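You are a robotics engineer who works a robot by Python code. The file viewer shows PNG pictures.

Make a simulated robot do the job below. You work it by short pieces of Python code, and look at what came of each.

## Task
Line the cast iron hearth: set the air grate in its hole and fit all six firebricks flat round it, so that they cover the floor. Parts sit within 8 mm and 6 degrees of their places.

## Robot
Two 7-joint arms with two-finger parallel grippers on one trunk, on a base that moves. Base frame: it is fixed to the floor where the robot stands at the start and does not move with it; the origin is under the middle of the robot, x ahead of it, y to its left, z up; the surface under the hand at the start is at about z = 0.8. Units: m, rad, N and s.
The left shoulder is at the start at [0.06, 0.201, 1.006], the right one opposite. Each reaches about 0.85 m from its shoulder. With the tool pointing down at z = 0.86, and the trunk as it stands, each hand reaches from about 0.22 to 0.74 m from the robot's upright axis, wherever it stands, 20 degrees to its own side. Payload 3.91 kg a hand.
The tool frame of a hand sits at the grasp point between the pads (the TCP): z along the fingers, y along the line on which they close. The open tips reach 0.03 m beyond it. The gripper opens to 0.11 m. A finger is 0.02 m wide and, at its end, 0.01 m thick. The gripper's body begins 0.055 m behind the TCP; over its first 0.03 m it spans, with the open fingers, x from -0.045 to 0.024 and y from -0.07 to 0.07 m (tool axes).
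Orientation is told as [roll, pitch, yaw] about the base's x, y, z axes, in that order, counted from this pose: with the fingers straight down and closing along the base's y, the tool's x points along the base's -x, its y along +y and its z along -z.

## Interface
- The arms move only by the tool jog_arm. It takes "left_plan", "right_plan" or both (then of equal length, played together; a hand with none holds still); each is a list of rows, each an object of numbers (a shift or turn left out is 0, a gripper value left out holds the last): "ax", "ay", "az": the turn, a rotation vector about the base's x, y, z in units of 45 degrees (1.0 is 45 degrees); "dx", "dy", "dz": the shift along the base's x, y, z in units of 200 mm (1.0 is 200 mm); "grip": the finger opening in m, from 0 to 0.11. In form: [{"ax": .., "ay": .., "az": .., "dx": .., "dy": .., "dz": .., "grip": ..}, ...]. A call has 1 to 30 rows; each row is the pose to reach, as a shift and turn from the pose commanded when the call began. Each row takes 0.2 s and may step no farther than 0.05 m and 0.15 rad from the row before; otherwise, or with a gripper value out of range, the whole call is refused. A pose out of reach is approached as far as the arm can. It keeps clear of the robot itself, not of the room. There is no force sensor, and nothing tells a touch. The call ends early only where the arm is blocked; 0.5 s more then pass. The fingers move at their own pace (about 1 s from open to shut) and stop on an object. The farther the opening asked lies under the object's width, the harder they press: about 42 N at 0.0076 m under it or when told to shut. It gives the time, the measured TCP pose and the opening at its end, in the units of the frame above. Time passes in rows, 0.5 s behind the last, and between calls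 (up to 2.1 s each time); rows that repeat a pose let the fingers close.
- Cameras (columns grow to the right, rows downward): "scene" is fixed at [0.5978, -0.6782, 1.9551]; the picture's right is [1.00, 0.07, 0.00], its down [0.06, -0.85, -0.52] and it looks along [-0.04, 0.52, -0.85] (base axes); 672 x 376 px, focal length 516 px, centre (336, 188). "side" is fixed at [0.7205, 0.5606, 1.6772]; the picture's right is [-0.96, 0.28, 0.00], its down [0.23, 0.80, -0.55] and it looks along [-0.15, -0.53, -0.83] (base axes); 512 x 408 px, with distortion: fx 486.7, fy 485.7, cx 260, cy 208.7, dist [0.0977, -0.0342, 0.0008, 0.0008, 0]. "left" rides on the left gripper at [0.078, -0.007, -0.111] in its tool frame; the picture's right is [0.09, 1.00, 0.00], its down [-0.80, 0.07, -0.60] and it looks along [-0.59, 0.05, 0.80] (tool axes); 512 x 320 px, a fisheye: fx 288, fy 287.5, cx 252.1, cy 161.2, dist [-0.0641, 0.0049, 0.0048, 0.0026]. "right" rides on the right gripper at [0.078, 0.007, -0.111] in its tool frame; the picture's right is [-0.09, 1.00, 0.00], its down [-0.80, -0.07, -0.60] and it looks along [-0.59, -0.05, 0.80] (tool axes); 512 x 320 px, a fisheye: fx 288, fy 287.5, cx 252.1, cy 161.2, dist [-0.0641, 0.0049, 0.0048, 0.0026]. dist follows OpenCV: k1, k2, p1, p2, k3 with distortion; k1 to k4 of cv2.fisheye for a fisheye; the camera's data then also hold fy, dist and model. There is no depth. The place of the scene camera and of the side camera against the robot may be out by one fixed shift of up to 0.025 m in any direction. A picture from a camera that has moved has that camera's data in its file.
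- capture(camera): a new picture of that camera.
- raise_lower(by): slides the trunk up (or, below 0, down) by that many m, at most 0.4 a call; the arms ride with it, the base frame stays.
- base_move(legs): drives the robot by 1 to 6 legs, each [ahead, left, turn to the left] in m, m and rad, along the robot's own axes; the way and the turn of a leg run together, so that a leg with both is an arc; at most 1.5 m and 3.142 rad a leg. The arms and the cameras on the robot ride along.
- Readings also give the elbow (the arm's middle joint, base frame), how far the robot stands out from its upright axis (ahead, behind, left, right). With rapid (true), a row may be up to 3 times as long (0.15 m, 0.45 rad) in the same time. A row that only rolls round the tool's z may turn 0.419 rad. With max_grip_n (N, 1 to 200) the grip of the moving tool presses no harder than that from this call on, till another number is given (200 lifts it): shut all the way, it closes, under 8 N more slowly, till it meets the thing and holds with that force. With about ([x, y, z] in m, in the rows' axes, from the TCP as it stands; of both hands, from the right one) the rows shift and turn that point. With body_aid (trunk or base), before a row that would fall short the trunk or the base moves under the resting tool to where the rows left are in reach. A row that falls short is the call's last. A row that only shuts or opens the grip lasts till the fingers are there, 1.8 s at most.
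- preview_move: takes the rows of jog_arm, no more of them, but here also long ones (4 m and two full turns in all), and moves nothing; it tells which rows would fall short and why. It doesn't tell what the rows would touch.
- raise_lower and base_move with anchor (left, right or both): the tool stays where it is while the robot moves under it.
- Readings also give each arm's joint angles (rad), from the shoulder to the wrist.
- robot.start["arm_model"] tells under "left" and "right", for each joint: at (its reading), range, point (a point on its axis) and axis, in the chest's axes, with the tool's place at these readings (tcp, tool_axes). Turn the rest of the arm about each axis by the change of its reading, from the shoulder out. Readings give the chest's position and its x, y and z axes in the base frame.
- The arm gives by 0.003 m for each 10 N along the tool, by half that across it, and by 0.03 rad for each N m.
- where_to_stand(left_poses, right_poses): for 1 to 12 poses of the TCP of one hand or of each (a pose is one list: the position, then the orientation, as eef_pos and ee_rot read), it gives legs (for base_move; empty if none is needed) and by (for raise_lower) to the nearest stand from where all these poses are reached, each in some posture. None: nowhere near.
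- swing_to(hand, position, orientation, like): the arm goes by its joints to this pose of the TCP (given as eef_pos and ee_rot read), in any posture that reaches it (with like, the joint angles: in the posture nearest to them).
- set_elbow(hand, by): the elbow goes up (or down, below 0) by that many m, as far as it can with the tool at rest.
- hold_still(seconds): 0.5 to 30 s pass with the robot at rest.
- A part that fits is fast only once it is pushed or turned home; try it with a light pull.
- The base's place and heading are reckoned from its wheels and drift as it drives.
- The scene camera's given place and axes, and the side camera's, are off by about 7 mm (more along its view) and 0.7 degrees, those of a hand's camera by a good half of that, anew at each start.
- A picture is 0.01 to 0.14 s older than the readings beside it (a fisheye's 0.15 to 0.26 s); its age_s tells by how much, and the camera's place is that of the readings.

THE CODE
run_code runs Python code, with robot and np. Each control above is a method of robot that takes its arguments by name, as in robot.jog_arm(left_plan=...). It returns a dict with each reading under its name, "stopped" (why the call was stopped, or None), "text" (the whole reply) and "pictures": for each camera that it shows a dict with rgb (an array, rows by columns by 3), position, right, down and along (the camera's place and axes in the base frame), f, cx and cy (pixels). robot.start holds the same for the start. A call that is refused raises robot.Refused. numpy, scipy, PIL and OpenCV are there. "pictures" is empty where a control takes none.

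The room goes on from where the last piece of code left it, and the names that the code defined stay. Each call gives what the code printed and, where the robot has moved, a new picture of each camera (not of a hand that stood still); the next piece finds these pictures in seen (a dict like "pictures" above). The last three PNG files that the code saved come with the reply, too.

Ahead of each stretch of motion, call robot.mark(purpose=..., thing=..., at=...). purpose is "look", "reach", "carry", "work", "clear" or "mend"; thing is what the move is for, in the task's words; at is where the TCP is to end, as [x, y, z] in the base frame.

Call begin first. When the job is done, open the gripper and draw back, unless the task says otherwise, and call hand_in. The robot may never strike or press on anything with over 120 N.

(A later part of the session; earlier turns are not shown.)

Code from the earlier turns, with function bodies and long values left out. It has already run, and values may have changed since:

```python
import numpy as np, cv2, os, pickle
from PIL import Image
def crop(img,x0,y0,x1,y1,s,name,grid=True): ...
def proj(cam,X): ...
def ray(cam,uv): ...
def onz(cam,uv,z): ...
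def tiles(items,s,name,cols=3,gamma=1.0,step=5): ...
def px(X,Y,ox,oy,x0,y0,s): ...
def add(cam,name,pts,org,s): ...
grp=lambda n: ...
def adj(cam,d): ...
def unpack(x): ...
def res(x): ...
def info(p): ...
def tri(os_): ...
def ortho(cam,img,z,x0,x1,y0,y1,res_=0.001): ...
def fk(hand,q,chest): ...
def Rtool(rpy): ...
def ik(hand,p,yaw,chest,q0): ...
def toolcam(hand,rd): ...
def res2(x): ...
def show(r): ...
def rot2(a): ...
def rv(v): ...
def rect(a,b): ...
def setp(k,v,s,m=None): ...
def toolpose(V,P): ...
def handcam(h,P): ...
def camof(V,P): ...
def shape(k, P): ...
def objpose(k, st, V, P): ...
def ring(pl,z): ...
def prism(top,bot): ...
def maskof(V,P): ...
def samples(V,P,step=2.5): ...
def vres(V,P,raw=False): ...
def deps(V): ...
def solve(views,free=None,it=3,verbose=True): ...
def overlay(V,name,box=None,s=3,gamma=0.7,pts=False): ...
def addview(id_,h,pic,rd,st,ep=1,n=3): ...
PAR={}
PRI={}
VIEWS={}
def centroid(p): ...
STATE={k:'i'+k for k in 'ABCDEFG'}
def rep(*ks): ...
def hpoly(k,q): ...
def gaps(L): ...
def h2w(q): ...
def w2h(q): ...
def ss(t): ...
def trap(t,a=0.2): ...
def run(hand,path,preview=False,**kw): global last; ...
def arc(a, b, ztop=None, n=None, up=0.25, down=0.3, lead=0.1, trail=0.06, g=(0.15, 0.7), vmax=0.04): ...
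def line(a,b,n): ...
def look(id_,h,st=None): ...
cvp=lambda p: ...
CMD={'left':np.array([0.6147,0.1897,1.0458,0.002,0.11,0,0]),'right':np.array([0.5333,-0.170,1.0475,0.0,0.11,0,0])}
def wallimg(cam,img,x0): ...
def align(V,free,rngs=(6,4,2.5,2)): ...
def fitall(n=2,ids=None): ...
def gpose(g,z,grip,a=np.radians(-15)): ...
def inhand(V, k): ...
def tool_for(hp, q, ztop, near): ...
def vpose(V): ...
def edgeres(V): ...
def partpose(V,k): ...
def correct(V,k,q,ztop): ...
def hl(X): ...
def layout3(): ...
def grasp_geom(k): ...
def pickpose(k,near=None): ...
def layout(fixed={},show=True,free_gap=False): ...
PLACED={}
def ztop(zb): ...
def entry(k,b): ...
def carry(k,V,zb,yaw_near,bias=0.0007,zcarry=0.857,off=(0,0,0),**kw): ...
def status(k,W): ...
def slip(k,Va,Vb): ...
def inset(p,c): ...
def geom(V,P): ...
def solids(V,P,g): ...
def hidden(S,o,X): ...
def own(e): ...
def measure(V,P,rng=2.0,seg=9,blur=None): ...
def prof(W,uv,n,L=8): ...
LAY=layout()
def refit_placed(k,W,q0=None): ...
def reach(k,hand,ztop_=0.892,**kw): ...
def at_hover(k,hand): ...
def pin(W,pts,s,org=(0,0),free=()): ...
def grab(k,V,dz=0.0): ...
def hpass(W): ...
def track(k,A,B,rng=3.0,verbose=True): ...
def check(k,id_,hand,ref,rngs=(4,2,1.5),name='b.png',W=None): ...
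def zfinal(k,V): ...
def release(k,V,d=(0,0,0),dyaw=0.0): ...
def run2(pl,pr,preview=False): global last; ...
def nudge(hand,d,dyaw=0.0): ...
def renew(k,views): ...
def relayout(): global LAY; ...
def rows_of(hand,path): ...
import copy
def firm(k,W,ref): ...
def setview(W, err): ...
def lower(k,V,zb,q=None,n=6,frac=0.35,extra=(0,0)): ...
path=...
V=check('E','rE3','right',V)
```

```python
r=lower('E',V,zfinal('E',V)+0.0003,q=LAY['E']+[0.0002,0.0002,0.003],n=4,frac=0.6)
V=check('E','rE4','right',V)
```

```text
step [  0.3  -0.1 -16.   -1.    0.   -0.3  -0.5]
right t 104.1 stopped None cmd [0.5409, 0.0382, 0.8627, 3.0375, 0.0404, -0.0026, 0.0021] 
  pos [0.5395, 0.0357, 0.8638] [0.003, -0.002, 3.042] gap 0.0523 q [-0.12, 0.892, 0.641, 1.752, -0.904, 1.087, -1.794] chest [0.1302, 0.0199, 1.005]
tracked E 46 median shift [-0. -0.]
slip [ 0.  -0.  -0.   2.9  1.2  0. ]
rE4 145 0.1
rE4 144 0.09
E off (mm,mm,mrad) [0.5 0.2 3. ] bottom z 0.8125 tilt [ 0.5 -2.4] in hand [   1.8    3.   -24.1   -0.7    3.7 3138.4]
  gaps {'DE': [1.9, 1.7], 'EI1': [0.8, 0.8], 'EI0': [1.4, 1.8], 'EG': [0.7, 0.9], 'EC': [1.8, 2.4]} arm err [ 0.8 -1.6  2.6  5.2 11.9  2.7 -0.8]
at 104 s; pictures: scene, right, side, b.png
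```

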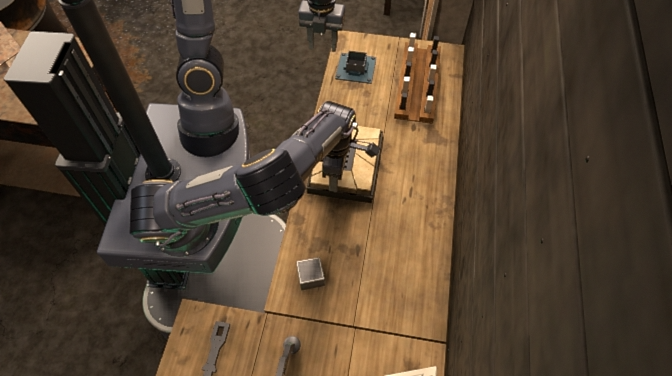

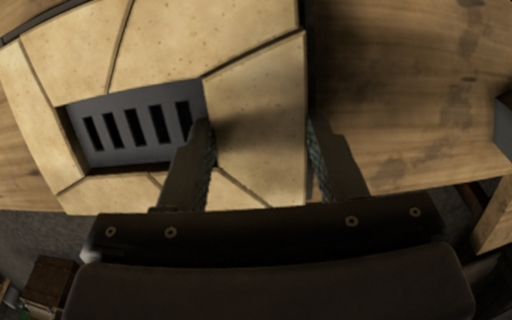

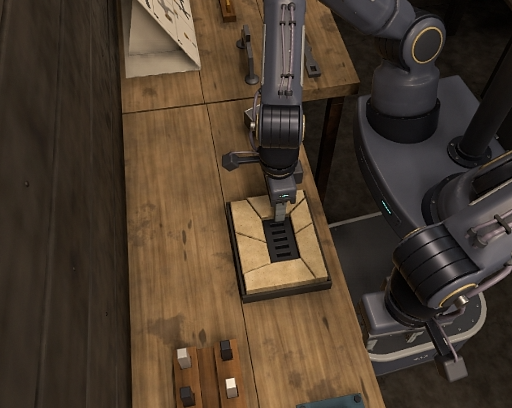

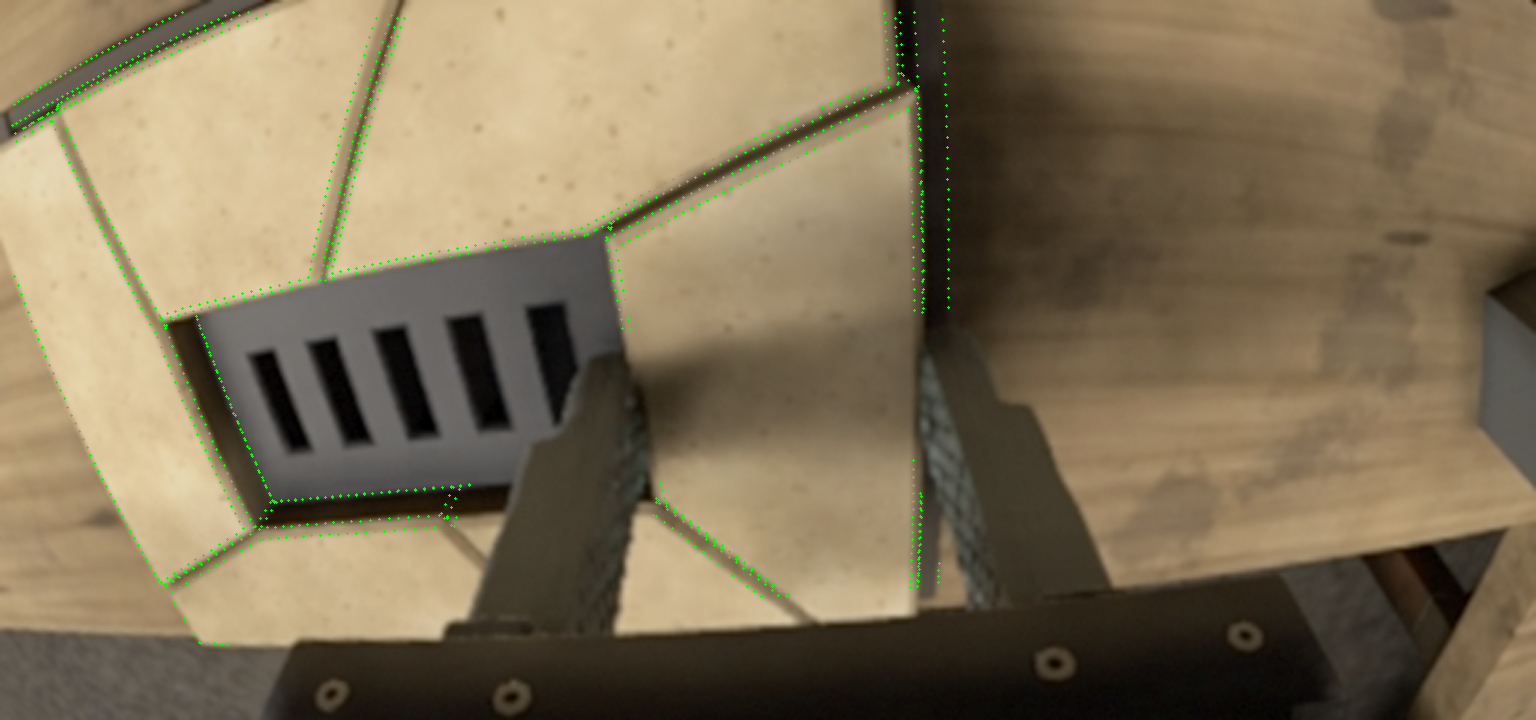

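```python
robot.mark(purpose='clear',thing='firebrick',at=[float(x) for x in CMD['right'][:3]])
V=release('E',V,d=(0,0,-0.001))
```

```text
right t 105.2 stopped None cmd [0.5409, 0.0382, 0.8617, 3.0375, 0.0624, -0.0026, 0.0021] 
  pos [0.5405, 0.0375, 0.8637] [0.0, 0.001, 3.041] gap 0.0622 q [-0.119, 0.892, 0.642, 1.754, -0.906, 1.08, -1.792] chest [0.1299, 0.0198, 1.005]
rEr 156 0.19
tracked E 43 median shift [ 1.  -0.4]
rEr 171 0.09
E off (mm,mm,mrad) [ 0.5 -0.4  1.2] bottom z 0.8102 tilt [ 3.9 -2.8] in hand [ 539.6   33.1 -103.9    1.1    3.9   -2.8]
  gaps {'DE': [2.1, 2.0], 'EI1': [0.3, 0.2], 'EI0': [1.4, 1.8], 'EG': [1.4, 1.4], 'EC': [2.3, 2.8]} arm err [ 0.7 -1.3  2.3  5.6 -0.2  7.2 -3.7]
tips z 0.8339
at 105 s; pictures: scene, right, side, b.png
```

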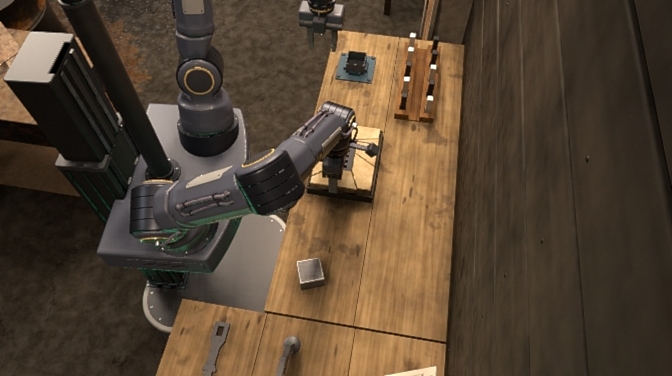

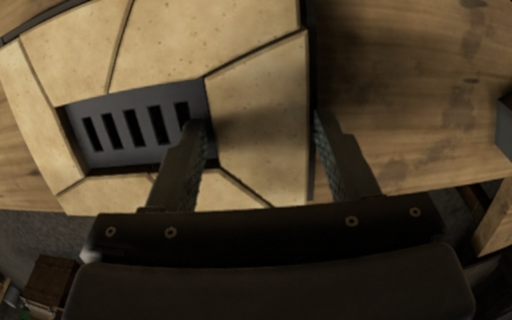

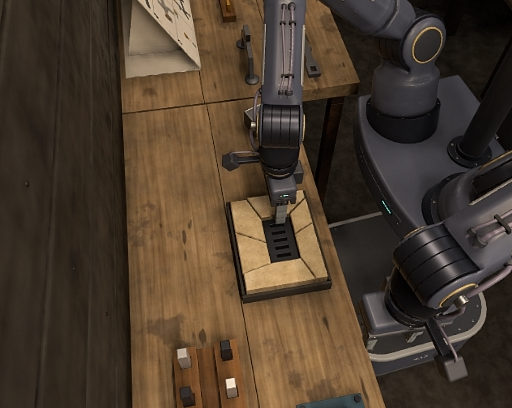

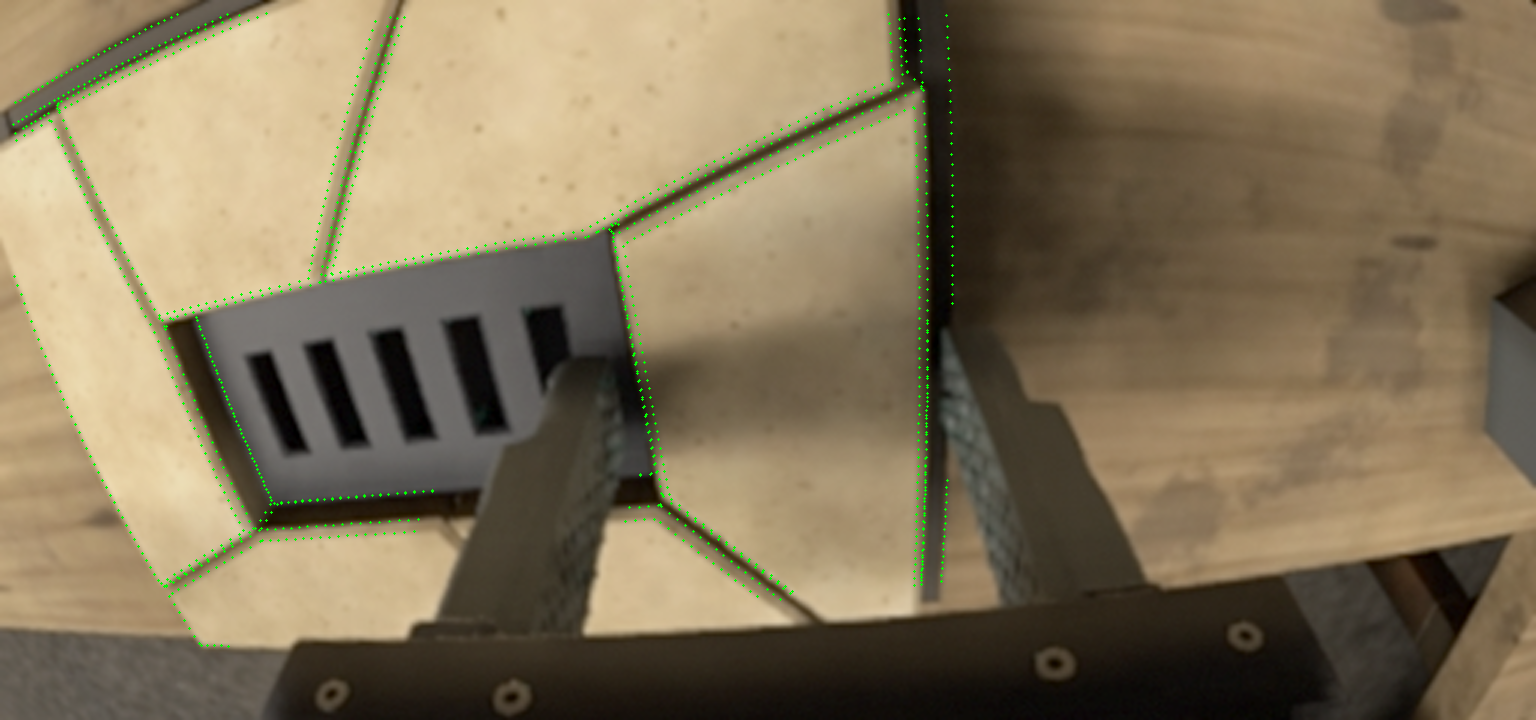

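```python
a=CMD['right'].copy();park=np.array([0.52,-0.15,1.0,a[3],0.11,0,0]);n=10;t=np.arange(1,n+1)/n
pr=a+(park-a)*trap((t-0.2)/0.8,0.25)[:,None];pr[:,2]=a[2]+0.04*ss(t/0.32)+(park[2]-a[2]-0.04)*ss(t);pr[:,4]=a[4]+(0.11-a[4])*ss((t-0.3)/0.5)
pl=np.repeat(CMD['left'][None],n,0);pl[:,4]+=(0.11-pl[:,4])*ss((t-0.3)/0.5)
print(np.linalg.norm(np.diff(np.r_[[a],pr],axis=0)[:,:3],axis=1).round(3))
robot.mark(purpose='clear',thing='firebrick',at=[float(x) for x in park[:3]])
r=run2(pl,pr)
V=look('rZ','right');align(V,['v_rZ'],(4,2,1.5))
Vs=addview('sideZ','side',robot.capture(camera='side')['pictures']['side'],None,STATE)
Vc=addview('sceneZ','scene',robot.capture(camera='scene')['pictures']['scene'],None,STATE)
fitall(1)
PL=dict(PLACED);NOMI=layout({'G':np.r_[PAR['O'][:2],0]},show=False)
for k in 'GABCDEF':
    p=PAR[STATE[k]];q=w2h(p[:3]);d=q-NOMI[k];d[2]=(d[2]+np.pi)%(2*np.pi)-np.pi
    print(k,'off mm',(d[:2]*1000).round(1),'deg',np.degrees(d[2]).round(2),'dz mm',(p[3]*1000).round(1),'tilt deg',np.degrees(np.hypot(*p[4:])).round(2))
tiles([(Vs['img'],210,175,135,140)],7,'a.png',cols=1,gamma=0.7,step=20)
overlay(V,'b.png',box=(0,0,256,240),s=5)
w=lambda A,B:np.concatenate([A,B],1)
Image.fromarray(w(VIEWS['scene0']['img'][:,150:480],Vc['img'][:,150:480])).resize((1320,752)).save('c.png')
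```

```text
[0.012 0.026 0.025 0.027 0.035 0.035 0.034 0.033 0.025 0.008]
left t 108.2 stopped None cmd [0.48, 0.38, 0.98, -1.6646, 0.11, 0.0, 0.0] 
  pos [0.4791, 0.3793, 0.9803] [-0.003, 0.005, -1.666] gap 0.11 q [0.215, 0.033, -0.075, 1.911, -0.377, 1.122, -1.805] elbow [0.2013, 0.3378, 1.3242]
right t 108.2 stopped None cmd [0.52, -0.15, 1.0, 3.0375, 0.11, 0.0, 0.0] 
  pos [0.5194, -0.1512, 0.999] [-0.002, 0.005, 3.04] gap 0.11 q [0.424, 0.29, 0.846, 1.88, -0.564, 1.269, -2.396] elbow [0.2798, -0.3317, 1.2968]
rZ 77 0.13
scene0:164/0.20 side0:187/0.14 l0:238/0.09 l1:194/0.10 r0:84/0.10 r1:185/0.11 lG0:154/0.11 scene1:68/0.22 side1:107/0.10 lG1:155/0.08 lG2:142/0.09 lG3:240/0.12 lG4:286/0.10 lG5:288/0.10 lB0:192/0.09 lB1:166/0.10 lB2:251/0.10 lB3:241/0.09 lB4:219/0.08 lBr:242/0.09 lA0:76/0.13 lA1:69/0.08 lA2:159/0.10 lA3:184/0.10 lAr:214/0.11 rF0:136/0.06 lC0:114/0.09 side2:120/0.13 lC1:92/0.11 lC2:173/0.13 lC3:196/0.13 lCr:196/0.13 rF0b:135/0.07 rF1:117/0.07 rF2:176/0.09 rF3:176/0.11 rF4:180/0.14 rF5:165/0.13 rFr:199/0.17 rD0:82/0.10 side3:91/0.14 rD1:78/0.08 rD2:130/0.06 rD3:195/0.08 rDr:161/0.12 rE0:64/0.12 side4:53/0.19 rE1:39/0.07 rE2:162/0.11 rE3:145/0.08 rE4:141/0.07 rEr:172/0.07 rZ:76/0.05 sideZ:41/0.20 sceneZ:30/0.21
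G off mm [ 0.5 -1.4] deg 0.07 dz mm 0.5 tilt deg 0.21
A off mm [ 0.5 -0.7] deg 0.16 dz mm 1.7 tilt deg 0.14
B off mm [-0.9  0.5] deg 0.33 dz mm 1.6 tilt deg 0.2
C off mm [-0.1  0.2] deg -0.21 dz mm 1.7 tilt deg 0.92
D off mm [0.4 2.7] deg -0.1 dz mm 2.1 tilt deg 0.21
E off mm [ 0.9 -0.6] deg -0.06 dz mm 1.5 tilt deg 0.39
F off mm [0.6 2.2] deg 0.01 dz mm 2.0 tilt deg 0.37
at 108 s; pictures: scene, right, left, side, a.png, b.png, c.png
```

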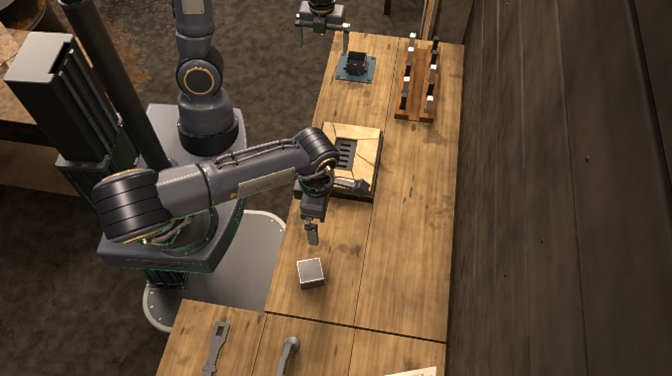

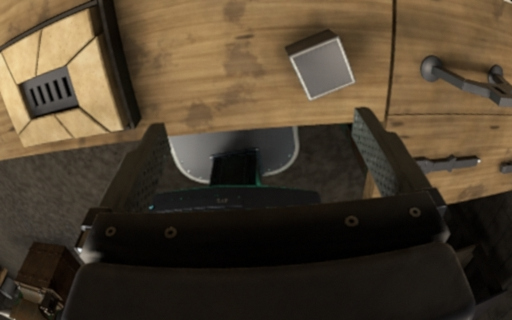

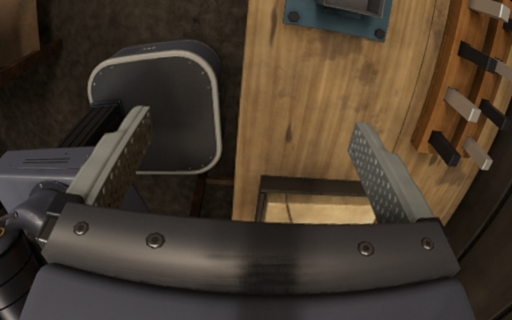

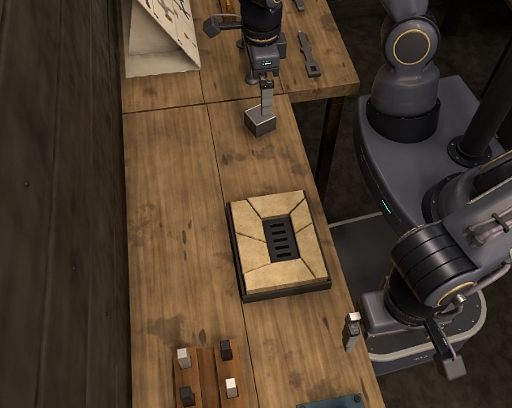

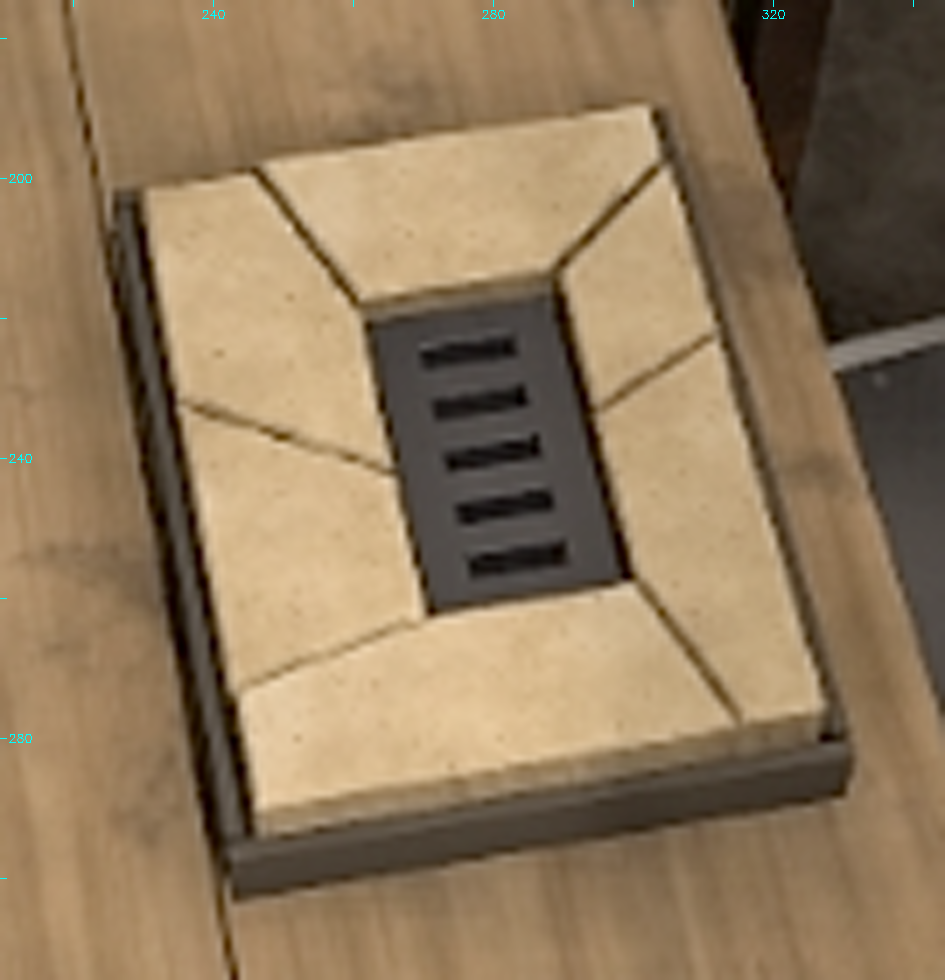

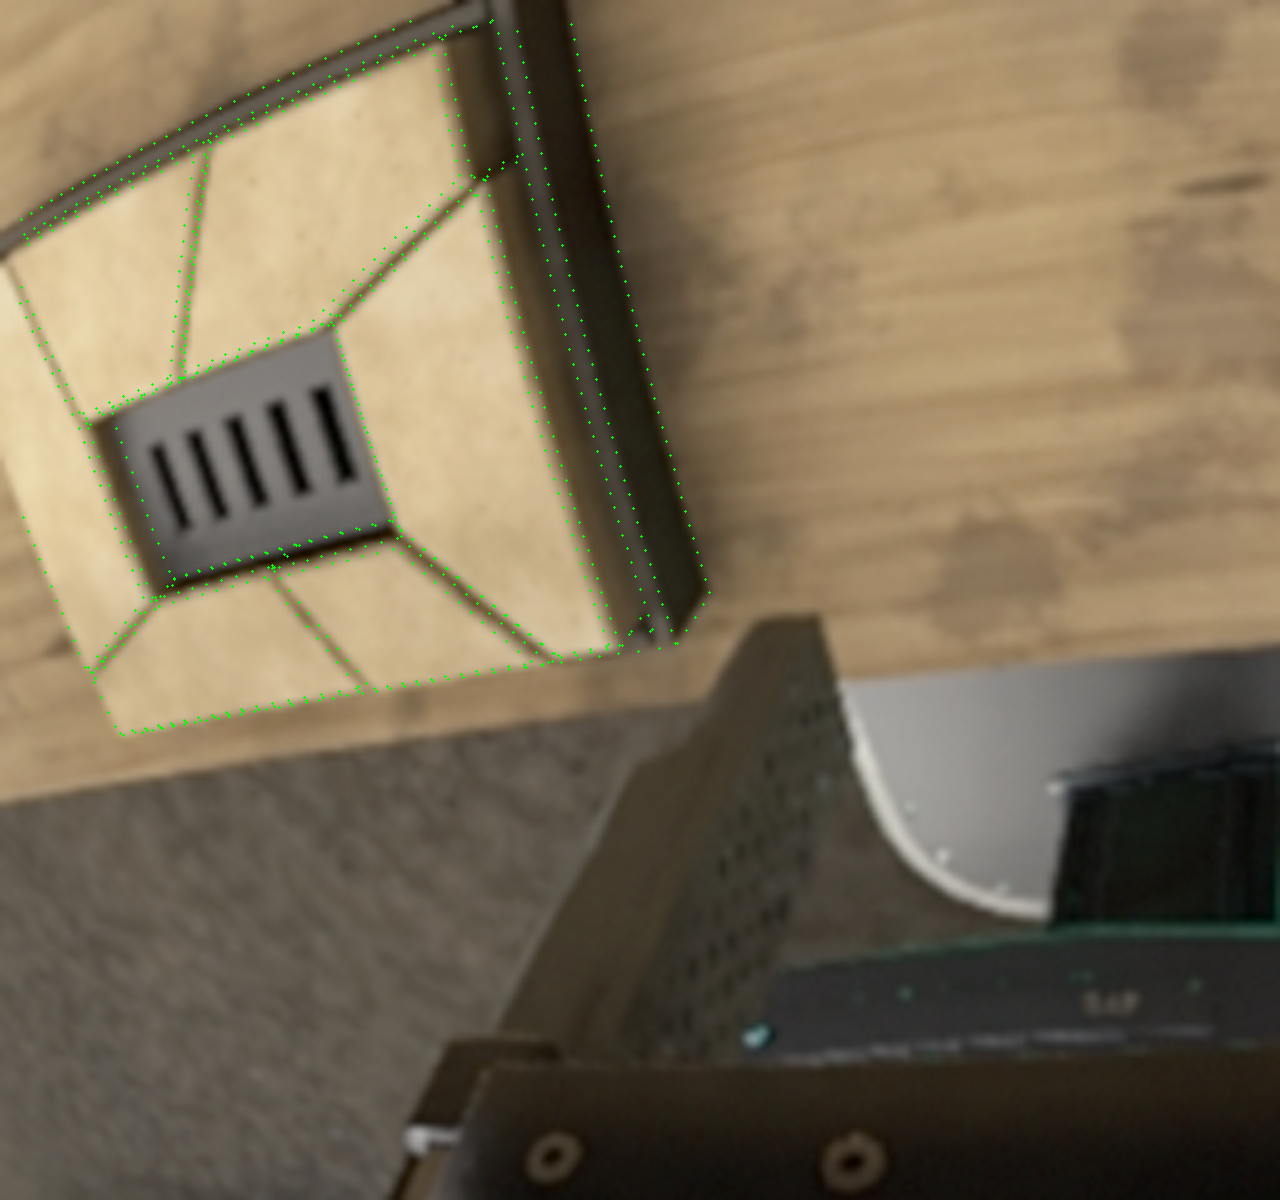

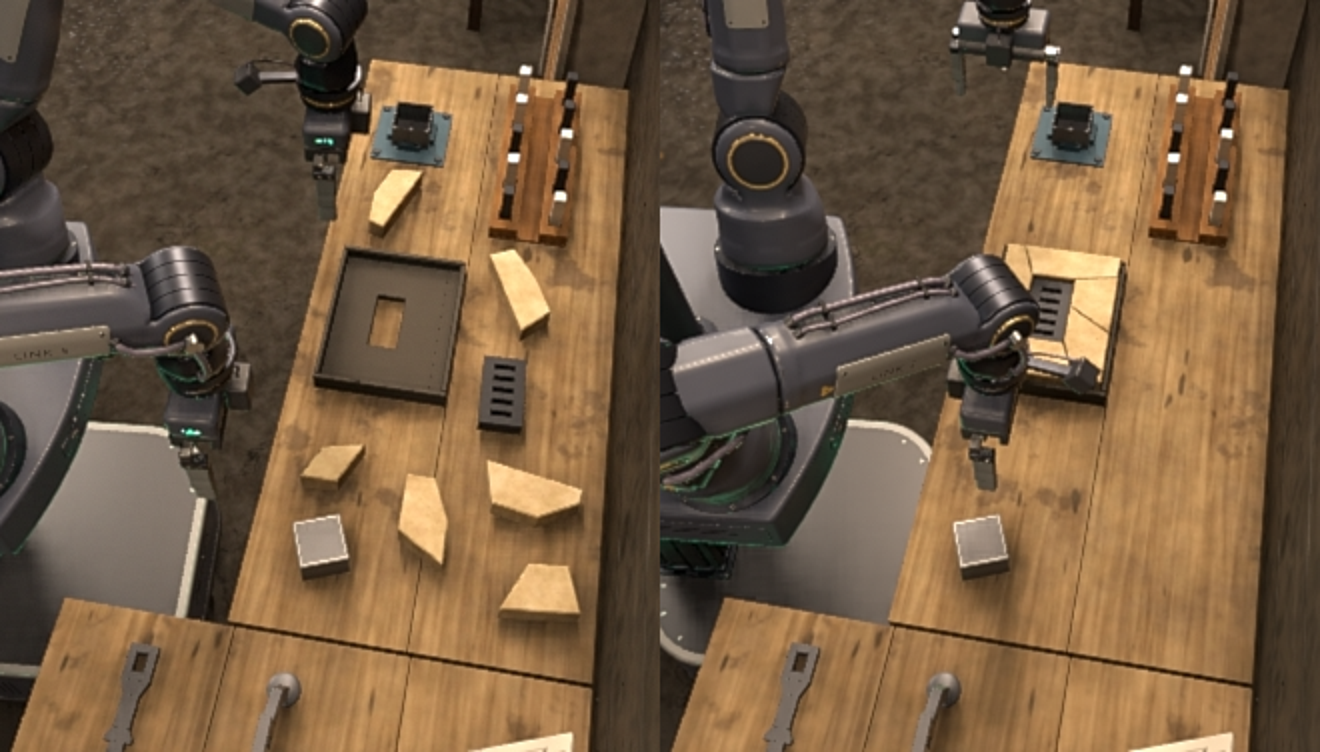

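Request:
hand_in()

```text
Handed in.
```

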